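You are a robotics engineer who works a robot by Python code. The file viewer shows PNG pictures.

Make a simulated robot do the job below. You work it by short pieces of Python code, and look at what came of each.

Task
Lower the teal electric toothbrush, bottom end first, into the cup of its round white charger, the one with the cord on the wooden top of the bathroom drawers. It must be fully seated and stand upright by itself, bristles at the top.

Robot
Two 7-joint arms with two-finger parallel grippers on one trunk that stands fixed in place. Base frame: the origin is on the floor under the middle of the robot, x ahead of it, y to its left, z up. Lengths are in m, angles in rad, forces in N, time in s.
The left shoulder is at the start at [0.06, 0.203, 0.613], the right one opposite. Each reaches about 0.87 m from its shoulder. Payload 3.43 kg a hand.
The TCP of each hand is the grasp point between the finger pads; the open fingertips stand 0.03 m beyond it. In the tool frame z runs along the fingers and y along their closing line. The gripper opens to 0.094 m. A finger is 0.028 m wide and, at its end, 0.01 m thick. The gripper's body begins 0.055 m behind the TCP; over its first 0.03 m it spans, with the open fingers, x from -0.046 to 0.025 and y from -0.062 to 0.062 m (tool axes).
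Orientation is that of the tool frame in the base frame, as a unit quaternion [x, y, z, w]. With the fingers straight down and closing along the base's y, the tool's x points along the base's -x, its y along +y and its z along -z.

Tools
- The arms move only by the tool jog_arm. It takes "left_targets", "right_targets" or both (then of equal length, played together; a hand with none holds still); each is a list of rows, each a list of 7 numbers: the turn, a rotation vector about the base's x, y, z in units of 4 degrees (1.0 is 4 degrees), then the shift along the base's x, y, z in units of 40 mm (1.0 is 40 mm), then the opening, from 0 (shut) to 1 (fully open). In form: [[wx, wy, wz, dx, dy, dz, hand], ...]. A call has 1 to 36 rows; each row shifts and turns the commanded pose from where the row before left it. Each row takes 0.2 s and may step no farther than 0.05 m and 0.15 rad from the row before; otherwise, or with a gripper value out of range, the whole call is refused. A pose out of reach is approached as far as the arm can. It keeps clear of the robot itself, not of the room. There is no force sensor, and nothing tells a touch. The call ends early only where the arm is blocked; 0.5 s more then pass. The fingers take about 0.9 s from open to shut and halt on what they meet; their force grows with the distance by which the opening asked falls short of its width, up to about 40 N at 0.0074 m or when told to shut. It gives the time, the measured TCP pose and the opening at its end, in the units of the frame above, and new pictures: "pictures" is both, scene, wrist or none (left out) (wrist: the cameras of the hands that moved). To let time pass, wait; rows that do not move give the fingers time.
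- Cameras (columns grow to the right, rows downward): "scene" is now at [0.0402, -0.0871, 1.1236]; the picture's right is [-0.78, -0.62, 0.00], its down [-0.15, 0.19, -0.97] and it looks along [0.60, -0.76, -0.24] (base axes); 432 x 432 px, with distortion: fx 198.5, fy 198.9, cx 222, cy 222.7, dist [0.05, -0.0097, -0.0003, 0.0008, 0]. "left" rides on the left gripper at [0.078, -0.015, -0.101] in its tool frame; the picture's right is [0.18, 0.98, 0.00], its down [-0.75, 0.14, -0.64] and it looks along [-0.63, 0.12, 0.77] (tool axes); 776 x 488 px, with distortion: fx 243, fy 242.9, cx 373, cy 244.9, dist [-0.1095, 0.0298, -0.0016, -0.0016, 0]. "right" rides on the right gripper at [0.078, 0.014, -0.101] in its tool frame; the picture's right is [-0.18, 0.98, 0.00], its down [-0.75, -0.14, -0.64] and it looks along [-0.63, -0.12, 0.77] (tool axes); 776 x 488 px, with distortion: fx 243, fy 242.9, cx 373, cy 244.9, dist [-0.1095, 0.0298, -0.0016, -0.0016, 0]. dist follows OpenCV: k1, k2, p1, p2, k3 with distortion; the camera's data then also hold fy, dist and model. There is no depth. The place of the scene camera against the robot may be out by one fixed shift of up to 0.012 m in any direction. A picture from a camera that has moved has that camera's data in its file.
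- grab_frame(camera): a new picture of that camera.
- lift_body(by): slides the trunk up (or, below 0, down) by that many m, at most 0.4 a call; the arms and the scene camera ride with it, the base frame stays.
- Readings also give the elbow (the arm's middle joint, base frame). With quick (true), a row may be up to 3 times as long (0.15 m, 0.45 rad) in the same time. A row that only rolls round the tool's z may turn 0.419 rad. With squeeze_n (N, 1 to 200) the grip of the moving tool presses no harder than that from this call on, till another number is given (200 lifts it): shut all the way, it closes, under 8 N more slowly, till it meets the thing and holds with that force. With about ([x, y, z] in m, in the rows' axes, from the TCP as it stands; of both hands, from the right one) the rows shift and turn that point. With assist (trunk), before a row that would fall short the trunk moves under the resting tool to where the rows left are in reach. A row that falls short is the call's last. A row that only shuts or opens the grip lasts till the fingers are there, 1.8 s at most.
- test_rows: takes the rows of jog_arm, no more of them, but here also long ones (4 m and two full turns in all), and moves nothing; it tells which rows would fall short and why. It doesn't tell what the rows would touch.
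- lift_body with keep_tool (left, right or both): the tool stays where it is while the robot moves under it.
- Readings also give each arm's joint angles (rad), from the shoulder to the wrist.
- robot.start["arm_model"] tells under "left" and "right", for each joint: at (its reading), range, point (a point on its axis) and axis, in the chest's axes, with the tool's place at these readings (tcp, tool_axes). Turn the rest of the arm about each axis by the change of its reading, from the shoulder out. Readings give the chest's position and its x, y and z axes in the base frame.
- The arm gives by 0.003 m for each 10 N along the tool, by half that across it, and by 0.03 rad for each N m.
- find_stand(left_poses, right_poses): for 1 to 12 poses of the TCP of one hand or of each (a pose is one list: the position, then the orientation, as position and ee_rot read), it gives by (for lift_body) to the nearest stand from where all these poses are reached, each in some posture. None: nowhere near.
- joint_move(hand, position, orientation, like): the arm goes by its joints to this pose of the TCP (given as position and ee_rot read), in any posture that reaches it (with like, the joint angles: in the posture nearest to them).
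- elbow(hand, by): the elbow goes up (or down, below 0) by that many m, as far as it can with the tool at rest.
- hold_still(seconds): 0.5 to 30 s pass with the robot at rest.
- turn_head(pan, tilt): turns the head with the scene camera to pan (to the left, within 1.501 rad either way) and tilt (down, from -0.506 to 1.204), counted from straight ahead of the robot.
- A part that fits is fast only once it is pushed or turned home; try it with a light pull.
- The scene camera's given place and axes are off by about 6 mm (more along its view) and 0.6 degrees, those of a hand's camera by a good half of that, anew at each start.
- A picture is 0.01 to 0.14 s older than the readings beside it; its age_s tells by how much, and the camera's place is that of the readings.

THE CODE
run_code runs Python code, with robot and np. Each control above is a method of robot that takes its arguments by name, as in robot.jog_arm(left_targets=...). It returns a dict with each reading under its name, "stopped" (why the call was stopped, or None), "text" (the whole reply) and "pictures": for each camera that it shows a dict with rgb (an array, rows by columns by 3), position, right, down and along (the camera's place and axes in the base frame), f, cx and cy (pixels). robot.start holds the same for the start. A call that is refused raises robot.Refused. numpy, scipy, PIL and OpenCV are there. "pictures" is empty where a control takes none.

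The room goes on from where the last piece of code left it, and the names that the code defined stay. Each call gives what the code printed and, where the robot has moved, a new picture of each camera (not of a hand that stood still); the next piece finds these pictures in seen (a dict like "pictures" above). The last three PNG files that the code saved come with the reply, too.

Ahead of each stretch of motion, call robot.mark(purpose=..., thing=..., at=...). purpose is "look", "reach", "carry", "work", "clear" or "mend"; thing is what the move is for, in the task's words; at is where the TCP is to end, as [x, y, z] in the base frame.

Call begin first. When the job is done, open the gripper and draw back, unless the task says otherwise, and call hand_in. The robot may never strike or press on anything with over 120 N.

Request:
begin()

```text
The code runs in /workdir/runs/start0.
clock: 0.0
left_position: [0.4246, 0.2028, 0.897]
left_ee_rot: [-0.001, 1.0, 0.0, 0.0]
left_finger_gap: 0.0941
left_joint angles: [-0.483, 0.222, -0.07, 1.033, -0.337, 2.011, 0.288]
left_elbow: [0.1585, 0.2686, 0.9387]
right_position: [0.1518, -0.4744, 0.8552]
right_ee_rot: [0.0, 1.0, 0.0, -0.001]
right_finger_gap: 0.0941
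right_joint angles: [1.11, -0.468, 0.101, 1.504, -0.141, 1.801, -1.065]
right_elbow: [0.0091, -0.2099, 0.9563]
trunk travel left (down, up): [-0.168, 0.082]
chest position: [0.0007, -0.0014, 0.6119]
chest axes: [[1.0, 0.0, -0.0012], [0.0, 1.0, 0.0004], [0.0012, -0.0004, 1.0]]
head pan, tilt: [-0.899, 0.244]
at 0 s; pictures: scene, right, left
```

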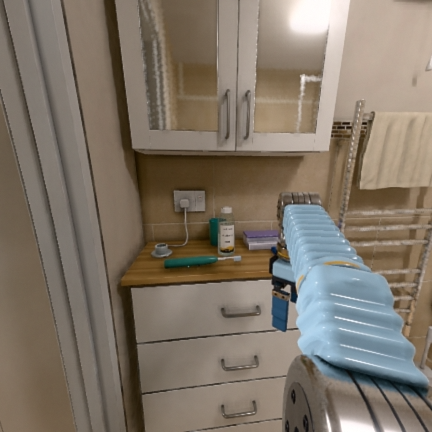

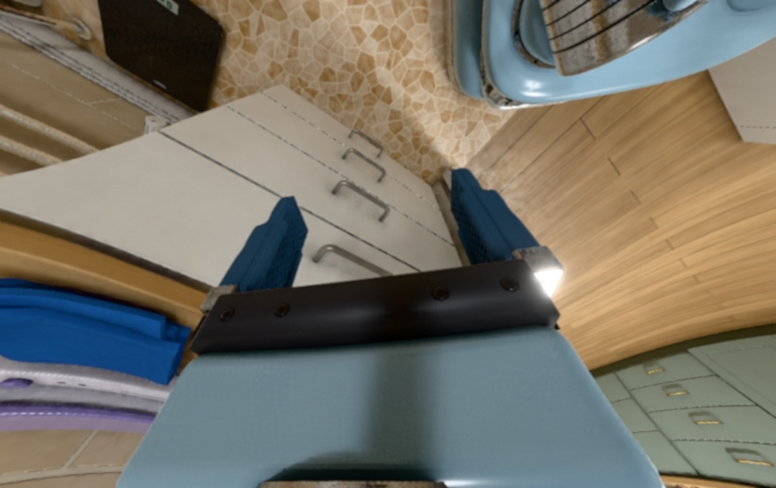

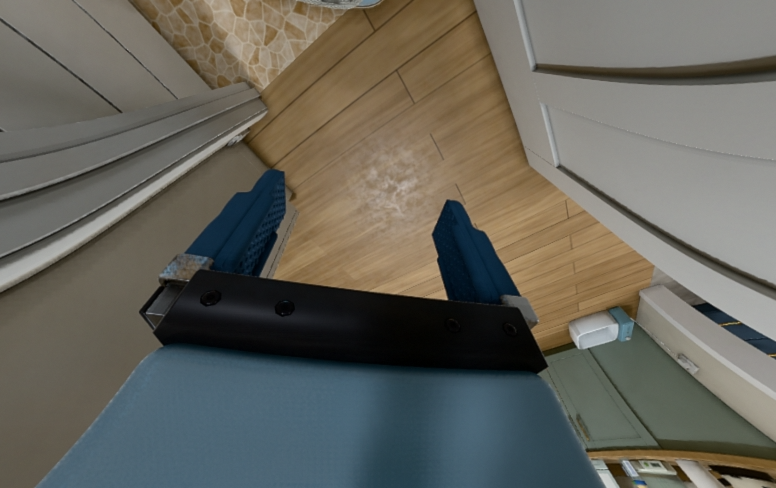

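```python
import numpy as np, cv2
from PIL import Image
s=robot.start
print(s.keys())
for k,v in s.items():
    if k not in('pictures','text'): print(k,v)
for c,p in s['pictures'].items():
    print(c,{k:v for k,v in p.items() if k!='rgb'})
im=s['pictures']['scene']['rgb']
Image.fromarray(im[170:310,110:310]).resize((1400,980),Image.LANCZOS).save('a.png')
Image.fromarray(im).resize((1296,1296),Image.LANCZOS).save('b.png')
```

```text
dict_keys(['stopped', 'text', 'clock', 'left_position', 'left_ee_rot', 'left_finger_gap', 'left_joint angles', 'left_elbow', 'right_position', 'right_ee_rot', 'right_finger_gap', 'right_joint angles', 'right_elbow', 'trunk travel left (down, up)', 'chest position', 'chest axes', 'head pan, tilt', 'pictures', 'arm_model'])
stopped None
clock 0.0
left_position [0.4246, 0.2028, 0.897]
left_ee_rot [-0.001, 1.0, 0.0, 0.0]
left_finger_gap 0.0941
left_joint angles [-0.483, 0.222, -0.07, 1.033, -0.337, 2.011, 0.288]
left_elbow [0.1585, 0.2686, 0.9387]
right_position [0.1518, -0.4744, 0.8552]
right_ee_rot [0.0, 1.0, 0.0, -0.001]
right_finger_gap 0.0941
right_joint angles [1.11, -0.468, 0.101, 1.504, -0.141, 1.801, -1.065]
right_elbow [0.0091, -0.2099, 0.9563]
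trunk travel left (down, up) [-0.168, 0.082]
chest position [0.0007, -0.0014, 0.6119]
chest axes [[1.0, 0.0, -0.0012], [0.0, 1.0, 0.0004], [0.0012, -0.0004, 1.0]]
head pan, tilt [-0.899, 0.244]
arm_model {'left': {'at': [-0.48398, 0.22113, -0.07034, 1.03323, -0.33737, 2.01027, 0.2885], 'range': [[-2.25147, 2.25147], [-1.46608, 2.05949], [-2.56563, 2.56563], [0.03491, 2.56563], [-2.86234, 2.86234], [-2.00713, 2.00713], [-3.00197, 3.00197]], 'point': [[0.0594, 0.1475, -0.151], [0.0593, 0.203, 0.0011], [0.0791, 0.2277, 0.099], [0.1581, 0.269, 0.3251], [0.2353, 0.2586, 0.3995], [0.4221, 0.2032, 0.4915], [0.4222, 0.2032, 0.4215]], 'axis': [[-0.0011, 0.3432, 0.9393], [0.4657, 0.8314, -0.3033], [-0.1929, -0.2391, -0.9517], [0.4039, 0.8645, -0.2991], [-0.8669, 0.2573, -0.427], [0.2844, 0.9587, 0.0002], [-0.0017, 0.0003, 1.0]], 'slides': [False, False, False, False, False, False, False], 'tcp': [0.4224, 0.2032, 0.2865], 'tool_axes': [[-1.0, 0.0, -0.0017], [0.0, 1.0, -0.0003], [0.0017, -0.0003, -1.0]]}, 'right': {'at': [1.10951, -0.4674, 0.1021, 1.50447, -0.14067, 1.80135, -1.06448], 'range': [[-2.25147, 2.25147], [-1.46608, 2.05949], [-2.56563, 2.56563], [0.03491, 2.56563], [-2.86234, 2.86234], [-2.00713, 2.00713], [-3.00197, 3.00197]], 'point': [[0.0594, -0.1471, -0.1509], [0.0593, -0.2026, 0.0012], [0.0385, -0.195, 0.1018], [0.0078, -0.2088, 0.3424], [0.0471, -0.2903, 0.4009], [0.1487, -0.4737, 0.4503], [0.1488, -0.4737, 0.3803]], 'axis': [[0.0011, 0.3426, -0.9395], [0.8953, 0.4182, 0.1536], [-0.2018, 0.0733, 0.9767], [0.8502, 0.5082, 0.1375], [0.4718, -0.8513, 0.2293], [0.8746, 0.485, 0.001], [0.0013, -0.0003, -1.0]], 'slides': [False, False, False, False, False, False, False], 'tcp': [0.149, -0.4738, 0.2453], 'tool_axes': [[-1.0, 0.0, -0.0013], [0.0, 1.0, -0.0003], [0.0013, -0.0003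, -1.0]]}}
scene {'position': array([ 0.0402, -0.0871,  1.1236]), 'right': array([-7.831e-01, -6.219e-01,  7.000e-04]), 'down': array([-0.1514,  0.1896, -0.9701]), 'along': array([ 0.6032, -0.7598, -0.2426]), 'f': 198.5, 'cx': 222.0, 'cy': 222.7, 'fy': 198.9, 'dist': array([ 0.05  , -0.0097, -0.0003,  0.0008,  0.    ]), 'model': 'radial', 'age_s': 0.03}
right {'position': array([ 0.0733, -0.4597,  0.9569]), 'right': array([0.1841, 0.9829, 0.    ]), 'down': array([ 0.7543, -0.1414,  0.6412]), 'along': array([ 0.6303, -0.118 , -0.7674]), 'f': 243.0, 'cx': 373.0, 'cy': 244.9, 'fy': 242.9, 'dist': array([-0.1095,  0.0298, -0.0016, -0.0016,  0.    ]), 'model': 'radial', 'age_s': 0.039}
left {'position': array([0.3476, 0.1876, 0.9997]), 'right': array([-1.840e-01,  9.829e-01,  9.000e-04]), 'down': array([0.7545, 0.1407, 0.6411]), 'along': array([ 0.6301,  0.1186, -0.7674]), 'f': 243.0, 'cx': 373.0, 'cy': 244.9, 'fy': 242.9, 'dist': array([-0.1095,  0.0298, -0.0016, -0.0016,  0.    ]), 'model': 'radial', 'age_s': 0.052}
at 0 s; pictures: a.png, b.png
```

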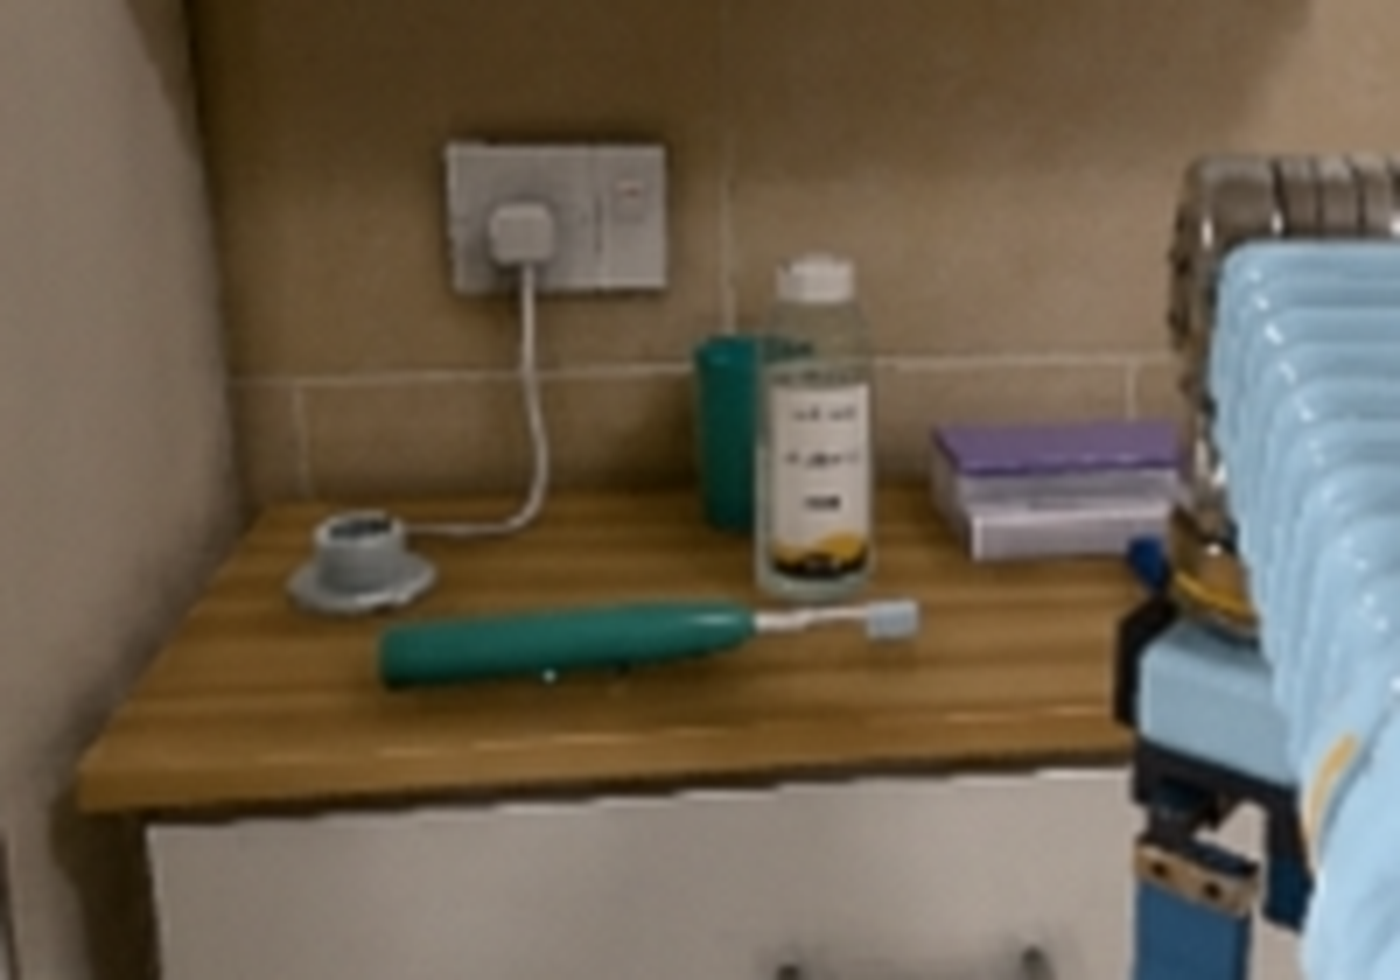

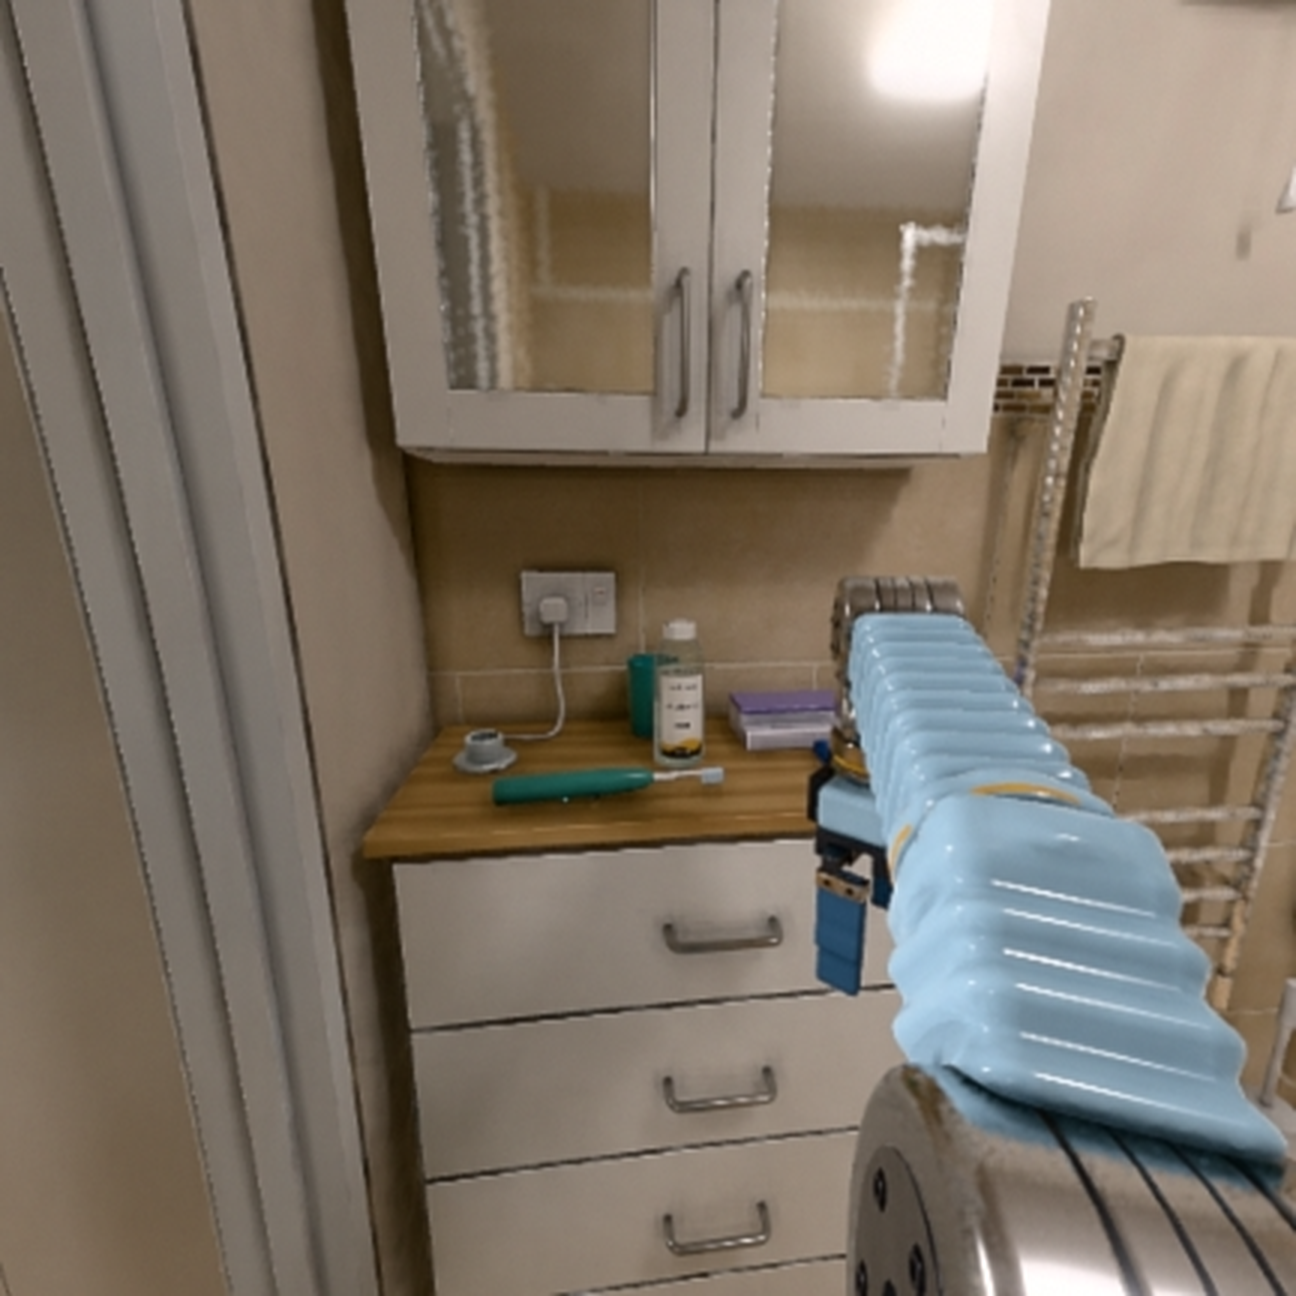

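```python
from scipy.spatial.transform import Rotation as Rot
np.set_printoptions(precision=4,suppress=True)
def Kof(p): return np.array([[p['f'],0,p['cx']],[0,p.get('fy',p['f']),p['cy']],[0,0,1.]])
def Rof(p): return np.array([p['right'],p['down'],p['along']]).T
def ray(p,u,v):
    x=cv2.undistortPointsIter(np.array([[[u,v]]],float),Kof(p),np.array(p['dist'],float),None,None,(3,100,1e-9))[0,0]
    d=Rof(p)@np.array([x[0],x[1],1.]); return np.array(p['position']),d/np.linalg.norm(d)
def proj(p,X):
    X=np.atleast_2d(np.array(X,float)); c=(X-p['position'])@Rof(p)
    return cv2.projectPoints(c,np.zeros(3),np.zeros(3),Kof(p),np.array(p['dist'],float))[0][:,0]
def onz(p,u,v,z):
    o,d=ray(p,u,v); return o+d*(z-o[2])/d[2]
def tri(*obs):
    A=np.zeros((3,3));b=np.zeros(3);rs=[]
    for p,u,v in obs:
        o,d=ray(p,u,v);M=np.eye(3)-np.outer(d,d);A+=M;b+=M@o;rs.append((o,M))
    X=np.linalg.solve(A,b); return X,[float(np.linalg.norm(M@(X-o))) for o,M in rs]
def crop(p,x0,y0,x1,y1,sc,name,grid=10,pts=None):
    im=p['rgb'] if isinstance(p,dict) else p
    c=cv2.resize(im[y0:y1,x0:x1],None,fx=sc,fy=sc,interpolation=cv2.INTER_CUBIC).copy()
    if grid:
        for x in range((x0//grid+1)*grid,x1,grid):
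            X=int((x-x0+.5)*sc); cv2.line(c,(X,0),(X,8),(255,255,0),1); cv2.putText(c,str(x),(X-12,20),0,.38,(255,255,0),1)
        for y in range((y0//grid+1)*grid,y1,grid):
            Y=int((y-y0+.5)*sc); cv2.line(c,(0,Y),(8,Y),(255,255,0),1); cv2.putText(c,str(y),(10,Y+4),0,.38,(255,255,0),1)
    if pts is not None:
        for q in pts: cv2.circle(c,(int((q[0]-x0+.5)*sc),int((q[1]-y0+.5)*sc)),2,(255,0,0),-1)
    Image.fromarray(c).save(name)
S0=s['pictures']['scene'];R0=s['pictures']['right'];L0=s['pictures']['left']
crop(R0,0,60,480,440,3,'a.png',20)
crop(S0,110,220,300,432,6,'b.png')
```

```text
at 0 s; pictures: a.png, b.png
```

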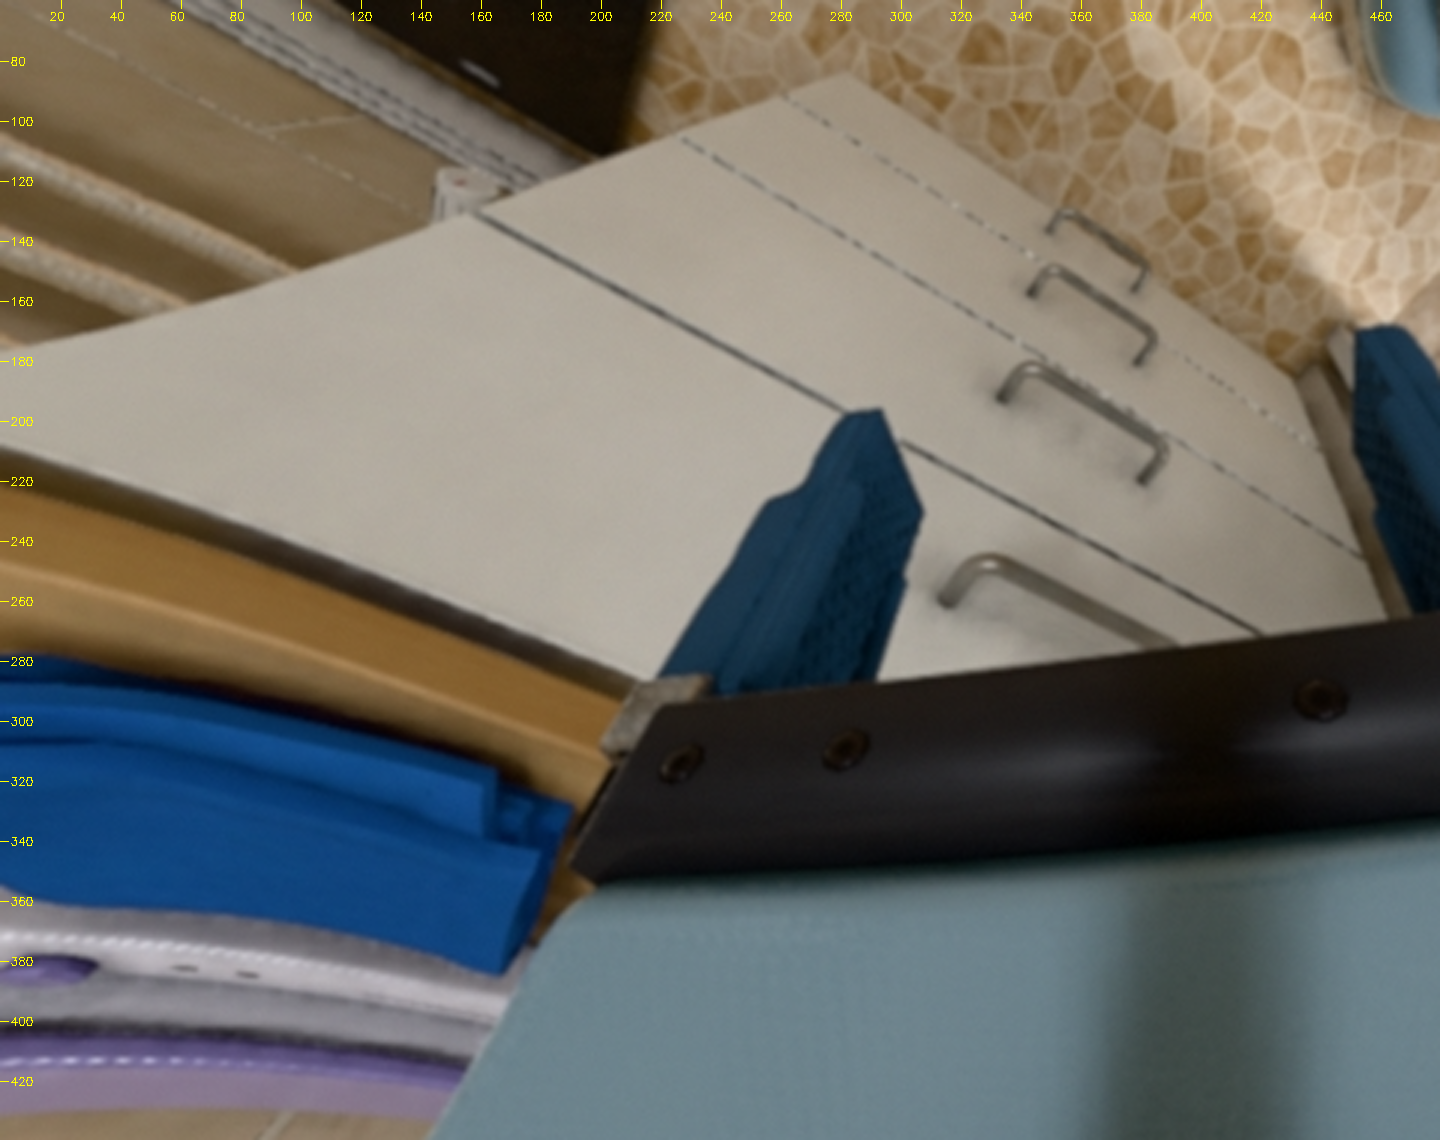

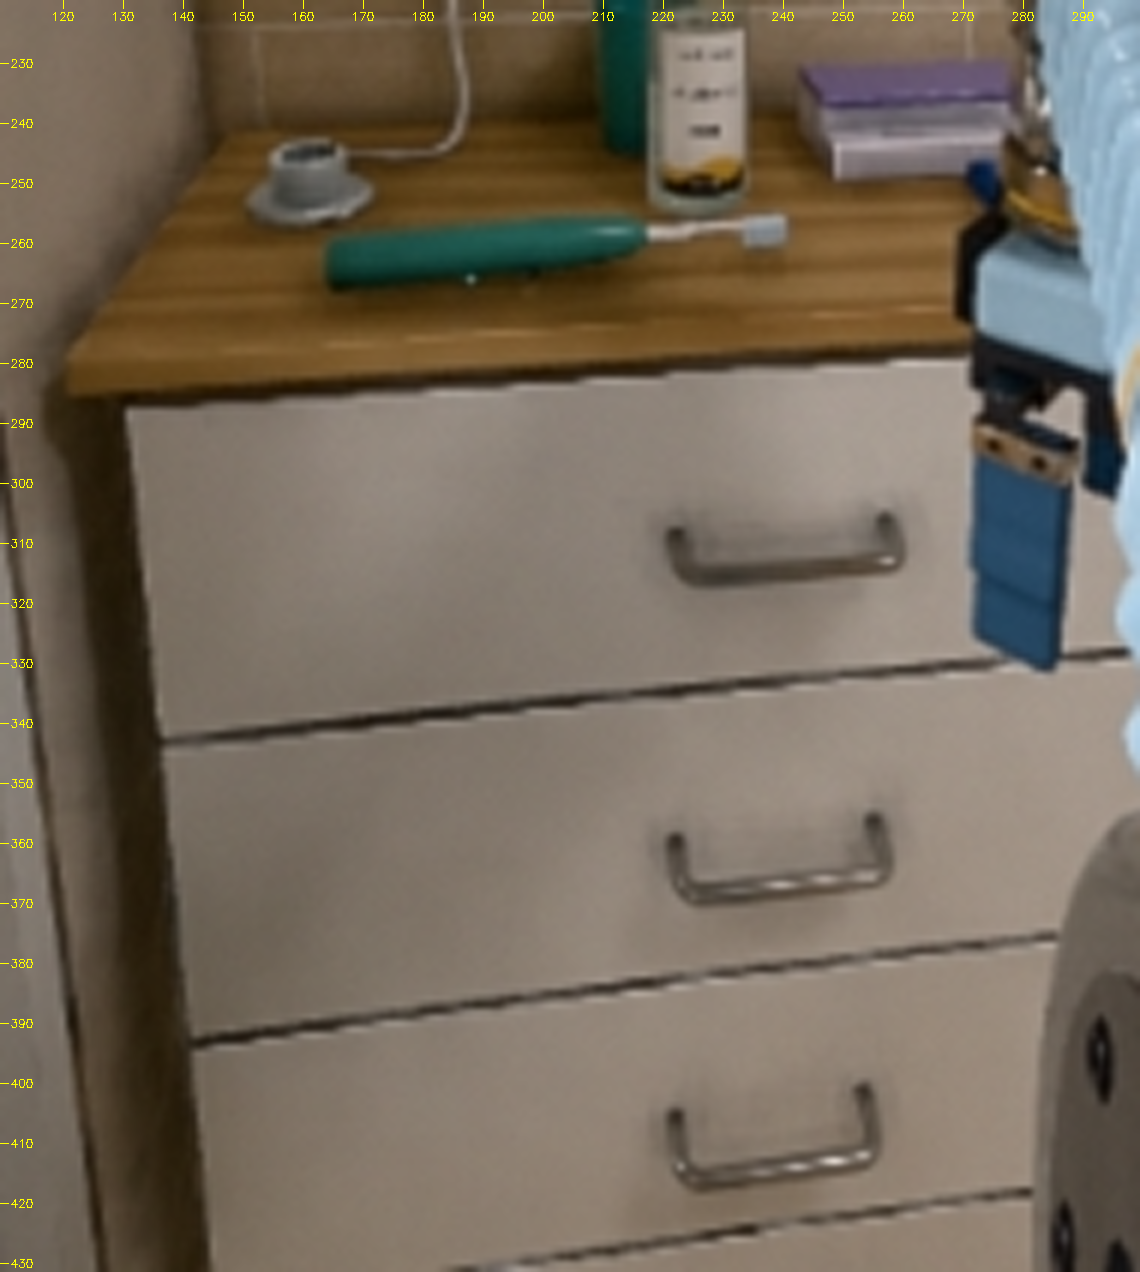

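```python
P=[]
for a,b in [((257,306),(315,260)),((255,356),(333.5,192.5)),((222,359.3),(380.5,220)),((253.3,401),(343.5,157.5)),((222,405),(379,180.5))]:
    X,e=tri((S0,*a),(R0,*b));print(X,np.round(e,4));P.append(X)
P=np.array(P)
# horizontal lines give direction
for pic,a,b in [(S0,(136.5,343.5),(295,328.5)),(S0,(141.5,393.7),(284,375.7)),(S0,(131,287.5),(270,279.7)),(R0,(158,130.5),(421,271.5)),(R0,(227,106),(454,245.5))]:
    A=onz(pic,*a,0.5);B=onz(pic,*b,0.5);d=B-A;print(np.degrees(np.arctan2(d[1],d[0])))
```

```text
[ 0.2915 -0.5839  0.7135] [0.0049 0.0049]
[ 0.2844 -0.5767  0.5349] [0.0072 0.0072]
[ 0.3619 -0.4977  0.537 ] [0.006 0.006]
[ 0.2808 -0.5723  0.3578] [0.008 0.008]
[ 0.3588 -0.496   0.3561] [0.0072 0.0072]
-134.80552241851268
-134.70371749983977
-135.75216597272419
44.40378826679441
44.62239183620821
at 0 s; pictures: none, as the robot has not moved
```

```python
th=np.radians(44.8)
A_=np.array([np.cos(th),np.sin(th),0]);N_=np.array([np.sin(th),-np.cos(th),0]);Z_=np.array([0,0,1.])
def F(X): X=np.array(X); return np.array([X@A_,X@N_,X[2]])
def B(a,n,z): return a*A_+n*N_+z*Z_
def line2(obs):
    M=[];b=[]
    for p,u,v in obs:
        o,d=ray(p,u,v);o=F(o)[1:];d=F(d)[1:];nn=np.array([-d[1],d[0]]);nn/=np.linalg.norm(nn);M.append(nn);b.append(nn@o)
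    return np.linalg.lstsq(np.array(M),np.array(b),rcond=None)[0]
print('top edge',line2([(S0,180,276.3),(S0,260,271.7),(R0,20,253),(R0,160,296)]))
print('top lower edge',line2([(S0,180,282.3),(S0,260,277.7),(R0,20,228),(R0,160,277)]))
print('gap1',line2([(S0,136.5,343.5),(S0,295,328.5),(R0,158,130.5),(R0,421,271.5)]))
print('gap2',line2([(S0,141.5,393.7),(S0,284,375.7),(R0,227,106),(R0,454,245.5)]))
for z in (0.82,0.84,0.86):
    print(z)
    for nm,u,v,h in [('FL',121.5,279,0),('BL',148,242,0),('backedge',200,240,0),('brush bottom',164.5,263.5,.014),('handle top',217,258.3,.014),('head',240.5,257,.014),('chg base L',151,253,.003),('chg base R',171.5,251,.003),('cup top',161,244.5,.035),('bottle',226,253,0),('tumbler',215,244,0)]:
        X=onz(S0,u,v,z+h);print('  ',nm,X,F(X))
print(F(S0['position']),F(s['right_position']),F([.06,-.203,.613]),F([.06,.203,.613]))
```

```text
top edge [0.6934 0.7953]
top lower edge [0.4257 0.9287]
gap1 [0.5831 0.6596]
gap2 [0.5877 0.4791]
0.82
   FL [ 0.6028 -0.3213  0.82  ] [0.2013 0.6527 0.82  ]
   BL [ 0.8332 -0.5483  0.82  ] [0.2049 0.9762 0.82  ]
   backedge [ 0.6686 -0.7133  0.82  ] [-0.0282  0.9772  0.82  ]
   brush bottom [ 0.5645 -0.4432  0.834 ] [0.0883 0.7122 0.834 ]
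   handle top [ 0.455  -0.5815  0.834 ] [-0.0869  0.7333  0.834 ]
   head [ 0.3968 -0.6422  0.834 ] [-0.1709  0.7353  0.834 ]
   chg base L [ 0.7025 -0.4805  0.823 ] [0.1599 0.836  0.823 ]
   chg base R [ 0.6569 -0.5418  0.823 ] [0.0844 0.8473 0.823 ]
   cup top [ 0.6767 -0.5099  0.855 ] [0.1209 0.8386 0.855 ]
   bottle [ 0.4793 -0.6655  0.82  ] [-0.1288  0.81    0.82  ]
   tumbler [ 0.5788 -0.7159  0.82  ] [-0.0938  0.9158  0.82  ]
0.84
   FL [ 0.5657 -0.3059  0.84  ] [0.1859 0.6157 0.84  ]
   BL [ 0.781  -0.5179  0.84  ] [0.1892 0.9178 0.84  ]
   backedge [ 0.6272 -0.672   0.84  ] [-0.0285  0.9188  0.84  ]
   brush bottom [ 0.5283 -0.4186  0.854 ] [0.0799 0.6693 0.854 ]
   handle top [ 0.4264 -0.5474  0.854 ] [-0.0832  0.6888  0.854 ]
   head [ 0.3722 -0.6039  0.854 ] [-0.1614  0.6908  0.854 ]
   chg base L [ 0.6584 -0.4543  0.843 ] [0.1471 0.7863 0.843 ]
   chg base R [ 0.6159 -0.5115  0.843 ] [0.0766 0.7969 0.843 ]
   cup top [ 0.6293 -0.4784  0.875 ] [0.1095 0.7829 0.875 ]
   bottle [ 0.4504 -0.6274  0.84  ] [-0.1225  0.7626  0.84  ]
   tumbler [ 0.5433 -0.6745  0.84  ] [-0.0898  0.8614  0.84  ]
0.86
   FL [ 0.5287 -0.2904  0.86  ] [0.1705 0.5786 0.86  ]
   BL [ 0.7287 -0.4875  0.86  ] [0.1735 0.8594 0.86  ]
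   backedge [ 0.5858 -0.6308  0.86  ] [-0.0288  0.8603  0.86  ]
   brush bottom [ 0.4921 -0.394   0.874 ] [0.0716 0.6263 0.874 ]
   handle top [ 0.3977 -0.5132  0.874 ] [-0.0794  0.6444  0.874 ]
   head [ 0.3476 -0.5656  0.874 ] [-0.1519  0.6462  0.874 ]
   chg base L [ 0.6144 -0.4282  0.863 ] [0.1342 0.7367 0.863 ]
   chg base R [ 0.5749 -0.4813  0.863 ] [0.0688 0.7465 0.863 ]
   cup top [ 0.5819 -0.4469  0.895 ] [0.098  0.7272 0.895 ]
   bottle [ 0.4215 -0.5893  0.86  ] [-0.1162  0.7152  0.86  ]
   tumbler [ 0.5078 -0.6331  0.86  ] [-0.0857  0.807   0.86  ]
[-0.0328  0.0901  1.1236] [-0.2266  0.4436  0.8552] [-0.1005  0.1863  0.613 ] [ 0.1856 -0.1018  0.613 ]
at 0 s; pictures: none, as the robot has not moved
```

```python
def Rgrasp(t,u=A_,lean=0):
    # u: unit vector from head to bottom end
    x=np.cos(t)*u+np.sin(t)*Z_; z=np.sin(t)*u-np.cos(t)*Z_
    R=np.array([x,np.cross(z,x),z]).T
    return Rot.from_rotvec(u*lean).as_matrix()@R
def Rplace(t,yaw):
    h=np.cos(yaw)*N_+np.sin(yaw)*A_
    z=np.cos(t)*h-np.sin(t)*Z_; x=-np.sin(t)*h-np.cos(t)*Z_
    return np.array([x,np.cross(z,x),z]).T
def pose(p,R): return list(map(float,p))+list(map(float,Rot.from_matrix(R).as_quat()))
t=np.radians(30)
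ps={'pre':pose(B(-0.03,.648,.95),Rgrasp(t)),'grasp':pose(B(0.0,.648,.885),Rgrasp(t)),'above':pose(B(.1,.745,.99),Rplace(t,np.radians(25))),'in':pose(B(.1,.745,.935),Rplace(t,np.radians(25)))}
for k,v in ps.items():
    r=robot.find_stand(right_poses=[v]);print(k,r['text'])
print(robot.find_stand(right_poses=list(ps.values()))['text'])
for nm,u,v in [('cab FL',133,148.5),('cab FR',328,151),('cab mid',235,151),('cab BL',143,154),('cab BR',303,156.5)]:
    o,d=ray(S0,u,v);o=F(o);d=F(d)
    print(nm,[o+d*(n-o[1])/d[1] for n in (.7,.75,.89)])
for nm,u,v in [('bottle top',226,207),('plug',184,203)]:
    o,d=ray(S0,u,v);o=F(o);d=F(d)
    print(nm,[o+d*(n-o[1])/d[1] for n in (.74,.87)])
crop(S0,255,240,315,340,12,'a.png')
crop(S0,145,235,245,275,14,'b.png')
```

```text
pre by: None
grasp by: None
above by: None
in by: 0.0
by: None
cab FL [array([0.1456, 0.7   , 1.1865]), array([0.1602, 0.75  , 1.1916]), array([0.2012, 0.89  , 1.206 ])]
cab FR [array([-0.4246,  0.7   ,  1.1855]), array([-0.4567,  0.75  ,  1.1906]), array([-0.5466,  0.89  ,  1.2048])]
cab mid [array([-0.1388,  0.7   ,  1.1848]), array([-0.1475,  0.75  ,  1.1899]), array([-0.1718,  0.89  ,  1.2039])]
cab BL [array([0.1208, 0.7   , 1.1728]), array([0.1334, 0.75  , 1.1769]), array([0.1687, 0.89  , 1.1882])]
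cab BR [array([-0.3478,  0.7   ,  1.1701]), array([-0.3736,  0.75  ,  1.1739]), array([-0.4459,  0.89  ,  1.1846])]
bottle top [array([-0.1186,  0.74  ,  1.0136]), array([-0.1358,  0.87  ,  0.9916])]
plug [array([0.0186, 0.74  , 1.029 ]), array([0.0289, 0.87  , 1.0101])]
at 0 s; pictures: scene, a.png, b.png
```

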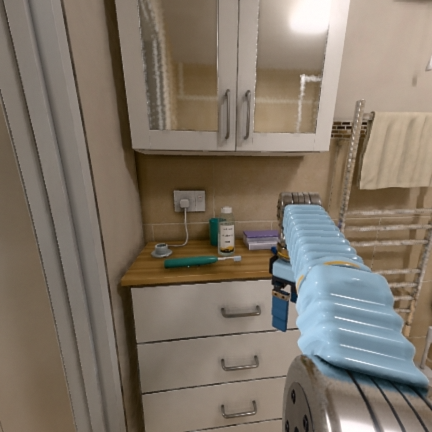

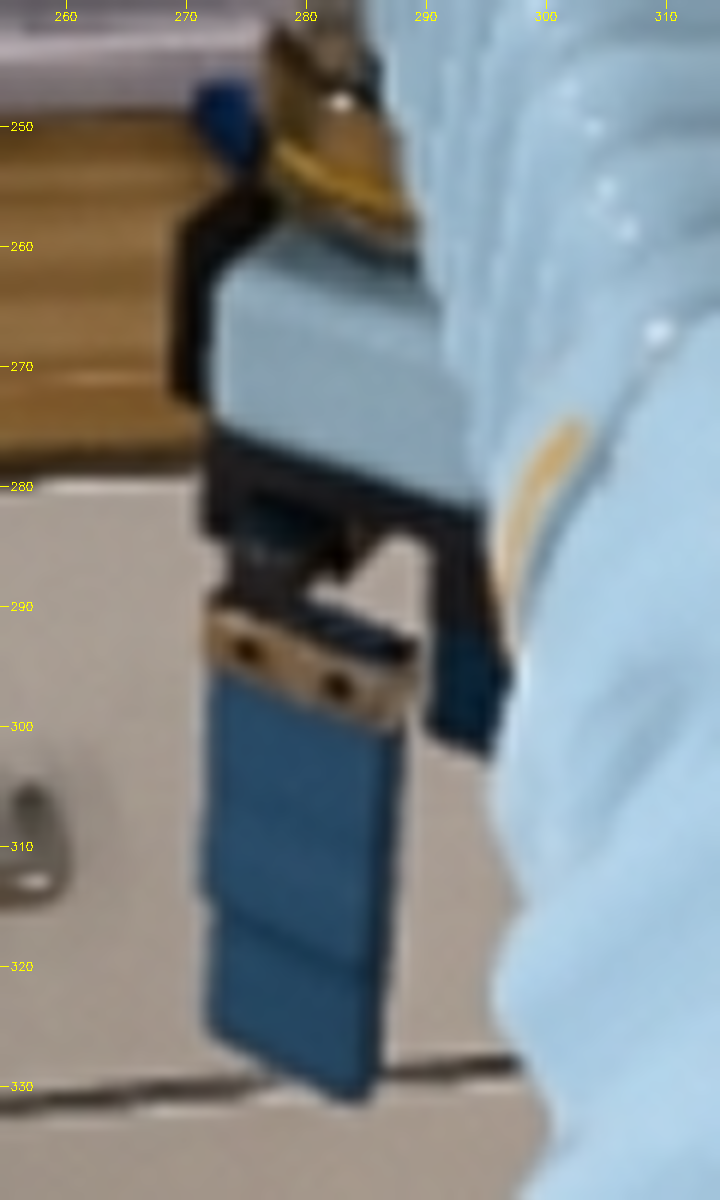

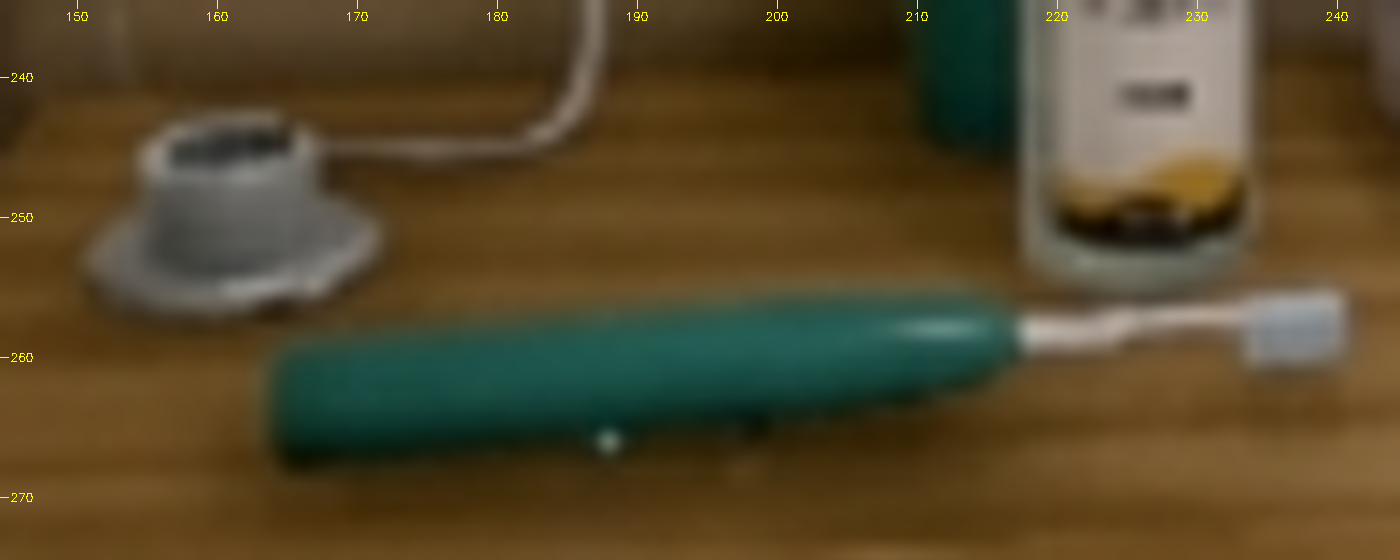

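```python
from scipy.optimize import least_squares
M=s['arm_model']['right']
q0=np.array(M['at']);RG=np.array(M['range']);PT=np.array(M['point']);AX=np.array(M['axis']);AX/=np.linalg.norm(AX,axis=1)[:,None]
TA=np.array(M['tool_axes']).T
def fk(q,chest):
    R=np.eye(3);p=np.zeros(3);pts=[]
    for i in range(7):
        pts.append(R@PT[i]+p+chest)
        Ri=Rot.from_rotvec(AX[i]*(q[i]-q0[i])).as_matrix()
        p=R@(PT[i]-Ri@PT[i])+p;R=R@Ri
    return R@np.array(M['tcp'])+p+chest,R@TA,np.array(pts)
C0=np.array(s['chest position'])
def ik(p,R,lift,qi=None,w=0.003):
    qi=q0 if qi is None else qi
    def f(q):
        pp,RR,_=fk(q,C0+[0,0,lift]);return np.r_[pp-p,0.2*Rot.from_matrix(RR@R.T).as_rotvec(),w*(q-qi)*0.3]
    r=least_squares(f,np.clip(qi,RG[:,0]+.03,RG[:,1]-.03),bounds=(RG[:,0]+.02,RG[:,1]-.02));return r.x,np.linalg.norm(r.fun[:6])
print(fk(q0,C0)[0])
for lift in (0,0.04,0.08):
  for k,v in ps.items():
    q,e=ik(np.array(v[:3]),Rot.from_quat(v[3:]).as_matrix(),lift,np.array([.7,-.2,0.1,1,0,1.5,1.]))
    print(lift,k,q.round(2),round(e,4),F(fk(q,C0+[0,0,lift])[2][3]))
def rows_between(p0,R0_,p1,R1,n,op):
    w=Rot.from_matrix(R1@R0_.T).as_rotvec()/n/np.radians(4);d=(p1-p0)/n/.04
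    return [list(map(float,np.r_[w,d,op])) for _ in range(n)]
pc=np.array(s['right_position']);Rc=Rot.from_quat(s['right_ee_rot']).as_matrix()
r=robot.test_rows(right_targets=rows_between(pc,Rc,B(0,.648,.885),Rgrasp(t),6,1));print(r['text'])
```

```text
[ 0.1497 -0.4752  0.8572]
0 pre [0.67 0.29 0.44 0.45 0.   1.99 2.03] 0.0255 [-0.1439  0.3895  0.8893]
0 grasp [0.51 0.25 0.11 0.72 0.15 1.85 1.95] 0.0 [-0.1403  0.3774  0.8983]
0 above [ 0.22  0.24  0.27  0.81 -0.64  1.03  0.17] 0.0 [-0.1092  0.357   0.9133]
0 in [ 0.37  0.13  0.33  1.14 -0.64  0.81  0.26] 0.0 [-0.1384  0.3357  0.9223]
0.04 pre [0.7  0.31 0.44 0.52 0.01 1.99 2.  ] 0.0045 [-0.1475  0.3953  0.9244]
0.04 grasp [0.57 0.16 0.12 0.98 0.17 1.68 1.89] 0.0 [-0.1554  0.3545  0.9499]
0.04 above [ 0.34  0.15  0.33  1.07 -0.64  0.87  0.24] 0.0 [-0.133   0.3406  0.9605]
0.04 in [ 0.43  0.09  0.33  1.32 -0.66  0.67  0.32] 0.0 [-0.1479  0.326   0.9655]
0.08 pre [0.6  0.2  0.1  0.82 0.19 1.82 1.86] 0.0 [-0.1561  0.3643  0.9841]
0.08 grasp [0.61 0.12 0.12 1.17 0.19 1.55 1.82] 0.0 [-0.1628  0.3423  0.9951]
0.08 above [ 0.41  0.11  0.33  1.26 -0.65  0.72  0.3 ] 0.0 [-0.145   0.3291  1.0046]
0.08 in [ 0.46  0.07  0.31  1.46 -0.7   0.55  0.39] 0.0 [-0.1528  0.3212  1.0069]
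right hand would fall short: row 3, 4 (row 3: joint 6 at its end (1 is at the shoulder); short by 0.026 m and 0.209 rad; another posture of the arm reaches the last pose; with assist the robot looks for a place from which the rows are in reach)
at 0 s; pictures: scene
```

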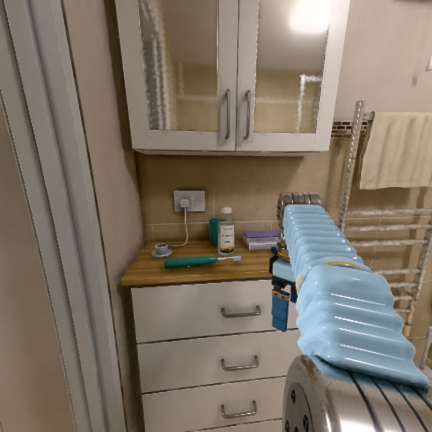

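```python
robot.mark(purpose="reach",thing="teal electric toothbrush",at=list(map(float,B(0.0,.648,.885))))
r=robot.lift_body(by=0.08);print(r['text'])
S1=robot.grab_frame(camera='scene')['pictures']['scene']
R1=robot.grab_frame(camera='right')['pictures']['right']
crop(S1,110,190,300,320,7,'a.png')
```

```text
clock: 1.5
left_position: [0.4239, 0.202, 0.9761]
left_ee_rot: [-0.001, 1.0, 0.001, -0.001]
left_finger_gap: 0.0941
left_joint angles: [-0.483, 0.22, -0.072, 1.038, -0.337, 2.009, 0.29]
left_elbow: [0.1586, 0.2697, 1.016]
right_position: [0.1522, -0.4747, 0.935]
right_ee_rot: [0.0, 1.0, 0.001, -0.002]
right_finger_gap: 0.0941
right_joint angles: [1.107, -0.468, 0.101, 1.506, -0.143, 1.803, -1.061]
right_elbow: [0.0108, -0.2073, 1.0328]
trunk travel left (down, up): [-0.248, 0.002]
chest position: [0.0012, 0.0001, 0.6925]
chest axes: [[1.0, 0.0, -0.0012], [0.0, 1.0, 0.0004], [0.0012, -0.0004, 1.0]]
head pan, tilt: [-0.899, 0.244]
at 2 s; pictures: scene, right, left, a.png
```

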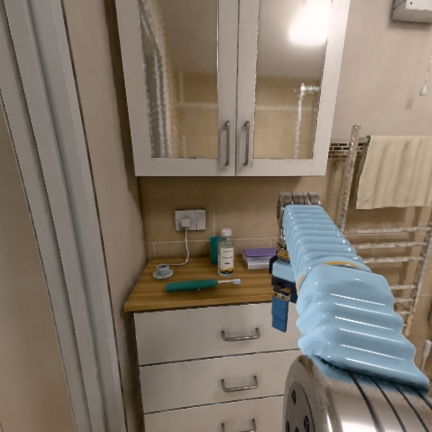

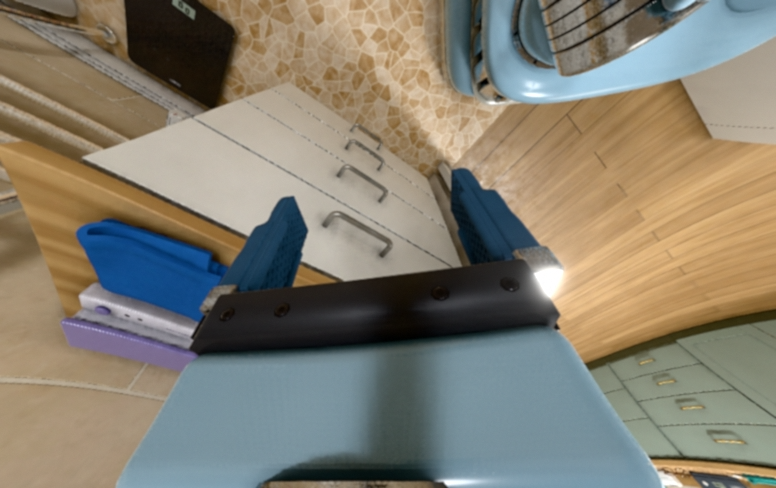

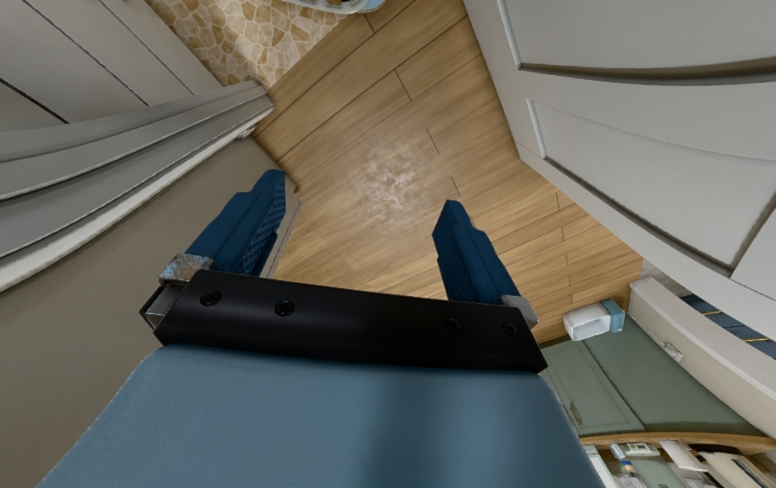

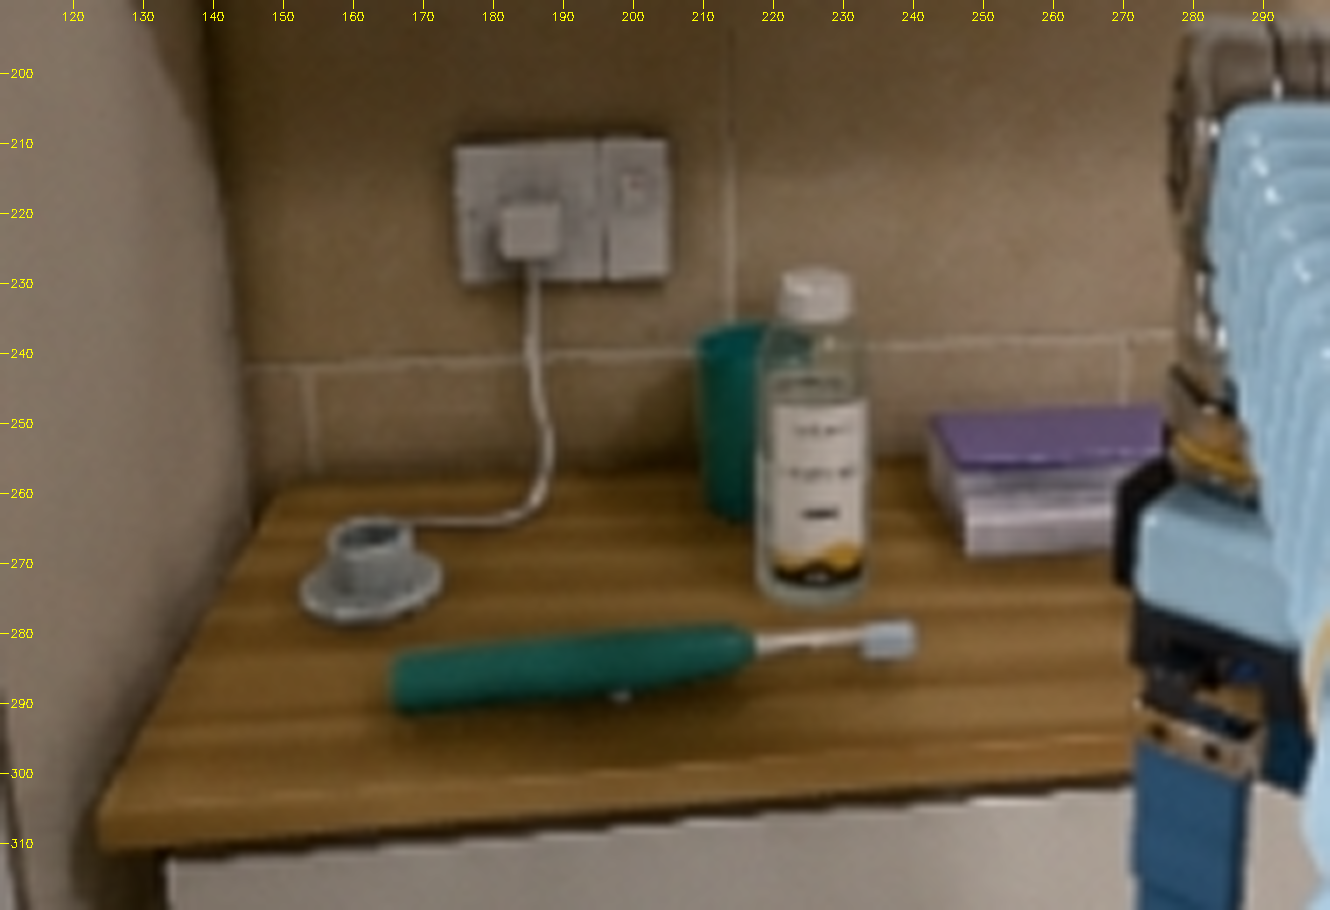

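```python
for nm,a,b in [('cup',(161,244.8),(162.5,266.2)),('bristle',(237,258),(236.5,281)),('neck',(217.3,258.3),(217.2,281.5)),('bottom',(164,263.5),(165.6,287)),('FL',(121,284.5),(124,310.5)),('plug',(184,203),(185.3,222.5)),('cap',(226.3,207),(226,228.3))]:
    X,e=tri((S0,*a),(S1,*b));print(nm,F(X),np.round(e,4))
def cur(r): return np.array(r['right_position']),Rot.from_quat(r['right_ee_rot']).as_matrix()
def mkrows(p0,R0_,traj,ops):
    rows=[];p,R=p0,R0_
    for (pn,Rn),op in zip(traj,ops):
        rows.append(list(map(float,np.r_[Rot.from_matrix(Rn@R.T).as_rotvec()/np.radians(4),(pn-p)/.04,op])));p,R=pn,Rn
    return rows
def Rhead(hd,tt): return Rgrasp(tt,np.array([np.cos(hd),np.sin(hd),0]))
pc,Rc=cur(r);print(F(pc))
qc=np.array(r['right_joint angles'])
# path to the pregrasp: bezier, yaw 180->48, tilt 0->28
def bez(Ps,u):
    Ps=[np.array(x) for x in Ps]
    while len(Ps)>1: Ps=[(1-u)*a+u*b for a,b in zip(Ps[:-1],Ps[1:])]
    return Ps[0]
n=18;traj=[]
for i in range(1,n+1):
    u=i/n
    p=bez([pc,B(-0.08,.50,.975),B(-0.035,.635,.955)],u)
    traj.append((p,Rhead(np.radians(180-132*u),np.radians(28)*u**1.5)))
q=qc
for p,R in traj:
    q,e=ik(p,R,0.08,q);pts=fk(q,C0+[0,0,.08])[2]
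    print(F(p),q.round(2),round(e,4),'wrist',F(pts[5]),'cam',F(p+R@[.078,.014,-.101]))
rows=mkrows(pc,Rc,traj,[1]*n)
print(robot.test_rows(right_targets=rows)['text'])
```

```text
cup [0.1046 0.7581 0.8828] [0.0002 0.0002]
bristle [-0.1442  0.6631  0.8636] [0.0002 0.0002]
neck [-0.0817  0.6644  0.865 ] [0.0004 0.0004]
bottom [0.0816 0.6701 0.8537] [0.0001 0.0001]
FL [0.1847 0.6052 0.8295] [0.0002 0.0002]
plug [0.0298 0.8896 1.0073] [0.0007 0.0007]
cap [-0.1267  0.796   1.0041] [0.0004 0.0004]
[-0.2265  0.4441  0.935 ]
[-0.2105  0.4505  0.9393] [ 1.15 -0.46  0.18  1.49 -0.12  1.81 -0.9 ] 0.0 wrist [-0.2097  0.4515  1.1443] cam [-0.247   0.3809  1.0408]
[-0.1952  0.4575  0.9431] [ 1.2  -0.44  0.25  1.47 -0.11  1.83 -0.74] 0.0 wrist [-0.1933  0.4606  1.1481] cam [-0.2218  0.3848  1.0455]
[-0.1805  0.4649  0.9467] [ 1.25 -0.42  0.33  1.44 -0.1   1.85 -0.58] 0.0 wrist [-0.1778  0.4711  1.1516] cam [-0.197   0.3908  1.0502]
[-0.1664  0.4728  0.9498] [ 1.3  -0.4   0.41  1.4  -0.09  1.88 -0.41] 0.0 wrist [-0.1635  0.4829  1.1545] cam [-0.1728  0.3991  1.0547]
[-0.1529  0.4812  0.9526] [ 1.34 -0.37  0.49  1.36 -0.08  1.91 -0.24] 0.0 wrist [-0.1507  0.4957  1.1571] cam [-0.1496  0.4094  1.0589]
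[-0.1401  0.4901  0.955 ] [ 1.39 -0.33  0.58  1.31 -0.07  1.95 -0.07] 0.0 wrist [-0.1397  0.5094  1.1591] cam [-0.1275  0.4217  1.0629]
[-0.1279  0.4995  0.957 ] [ 1.44 -0.28  0.67  1.26 -0.07  1.98  0.11] 0.0 wrist [-0.1305  0.5236  1.1606] cam [-0.107   0.4359  1.0666]
[-0.1163  0.5094  0.9587] [ 1.62 -0.29  0.81  1.23 -0.    1.99  0.22] 0.0041 wrist [-0.123   0.5344  1.1596] cam [-0.0881  0.4518  1.0699]
[-0.1054  0.5198  0.96  ] [ 1.62 -0.25  0.88  1.2  -0.    1.99  0.41] 0.0089 wrist [-0.1179  0.5444  1.1579] cam [-0.0712  0.4691  1.0729]
[-0.095   0.5306  0.9609] [ 1.63 -0.19  0.95  1.16 -0.    1.99  0.61] 0.0126 wrist [-0.1151  0.5551  1.1561] cam [-0.0562  0.4877  1.0755]
[-0.0853  0.542   0.9615] [ 1.66 -0.14  1.06  1.13 -0.    1.99  0.81] 0.0148 wrist [-0.1142  0.5664  1.1543] cam [-0.0435  0.5073  1.0778]
[-0.0763  0.5538  0.9617] [ 1.82 -0.08  1.28  1.08 -0.    1.99  1.  ] 0.0154 wrist [-0.1148  0.5784  1.1525] cam [-0.0329  0.5276  1.0796]
[-0.0678  0.5661  0.9615] [ 0.6   0.02  0.18  1.03 -0.04  1.99  1.22] 0.0143 wrist [-0.117   0.5909  1.1505] cam [-0.0246  0.5482  1.081 ]
[-0.06    0.5789  0.9609] [ 0.59  0.06  0.16  0.97 -0.    1.99  1.35] 0.0114 wrist [-0.1189  0.6037  1.1489] cam [-0.0184  0.569   1.082 ]
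[-0.0528  0.5922  0.96  ] [0.79 0.12 0.4  0.91 0.   1.99 1.51] 0.0072 wrist [-0.1215  0.6166  1.1473] cam [-0.0143  0.5895  1.0824]
[-0.0463  0.606   0.9587] [0.83 0.17 0.48 0.83 0.   1.99 1.65] 0.0017 wrist [-0.1242  0.6293  1.1459] cam [-0.0121  0.6097  1.0824]
[-0.0403  0.6202  0.957 ] [0.83 0.19 0.47 0.81 0.03 1.94 1.77] 0.0 wrist [-0.1277  0.6366  1.1418] cam [-0.0117  0.6292  1.0819]
[-0.035  0.635  0.955] [0.83 0.19 0.45 0.82 0.06 1.86 1.88] 0.0 wrist [-0.1311  0.6405  1.136 ] cam [-0.0128  0.6478  1.0808]
right hand would fall short: row 9, 10, 11, 12, 13, 14 (row 9: joint 6 at its end (1 is at the shoulder); short by 0.014 m and 0.14 rad; another posture of the arm reaches the last pose; with assist the robot looks for a place from which the rows are in reach)
at 2 s; pictures: scene
```

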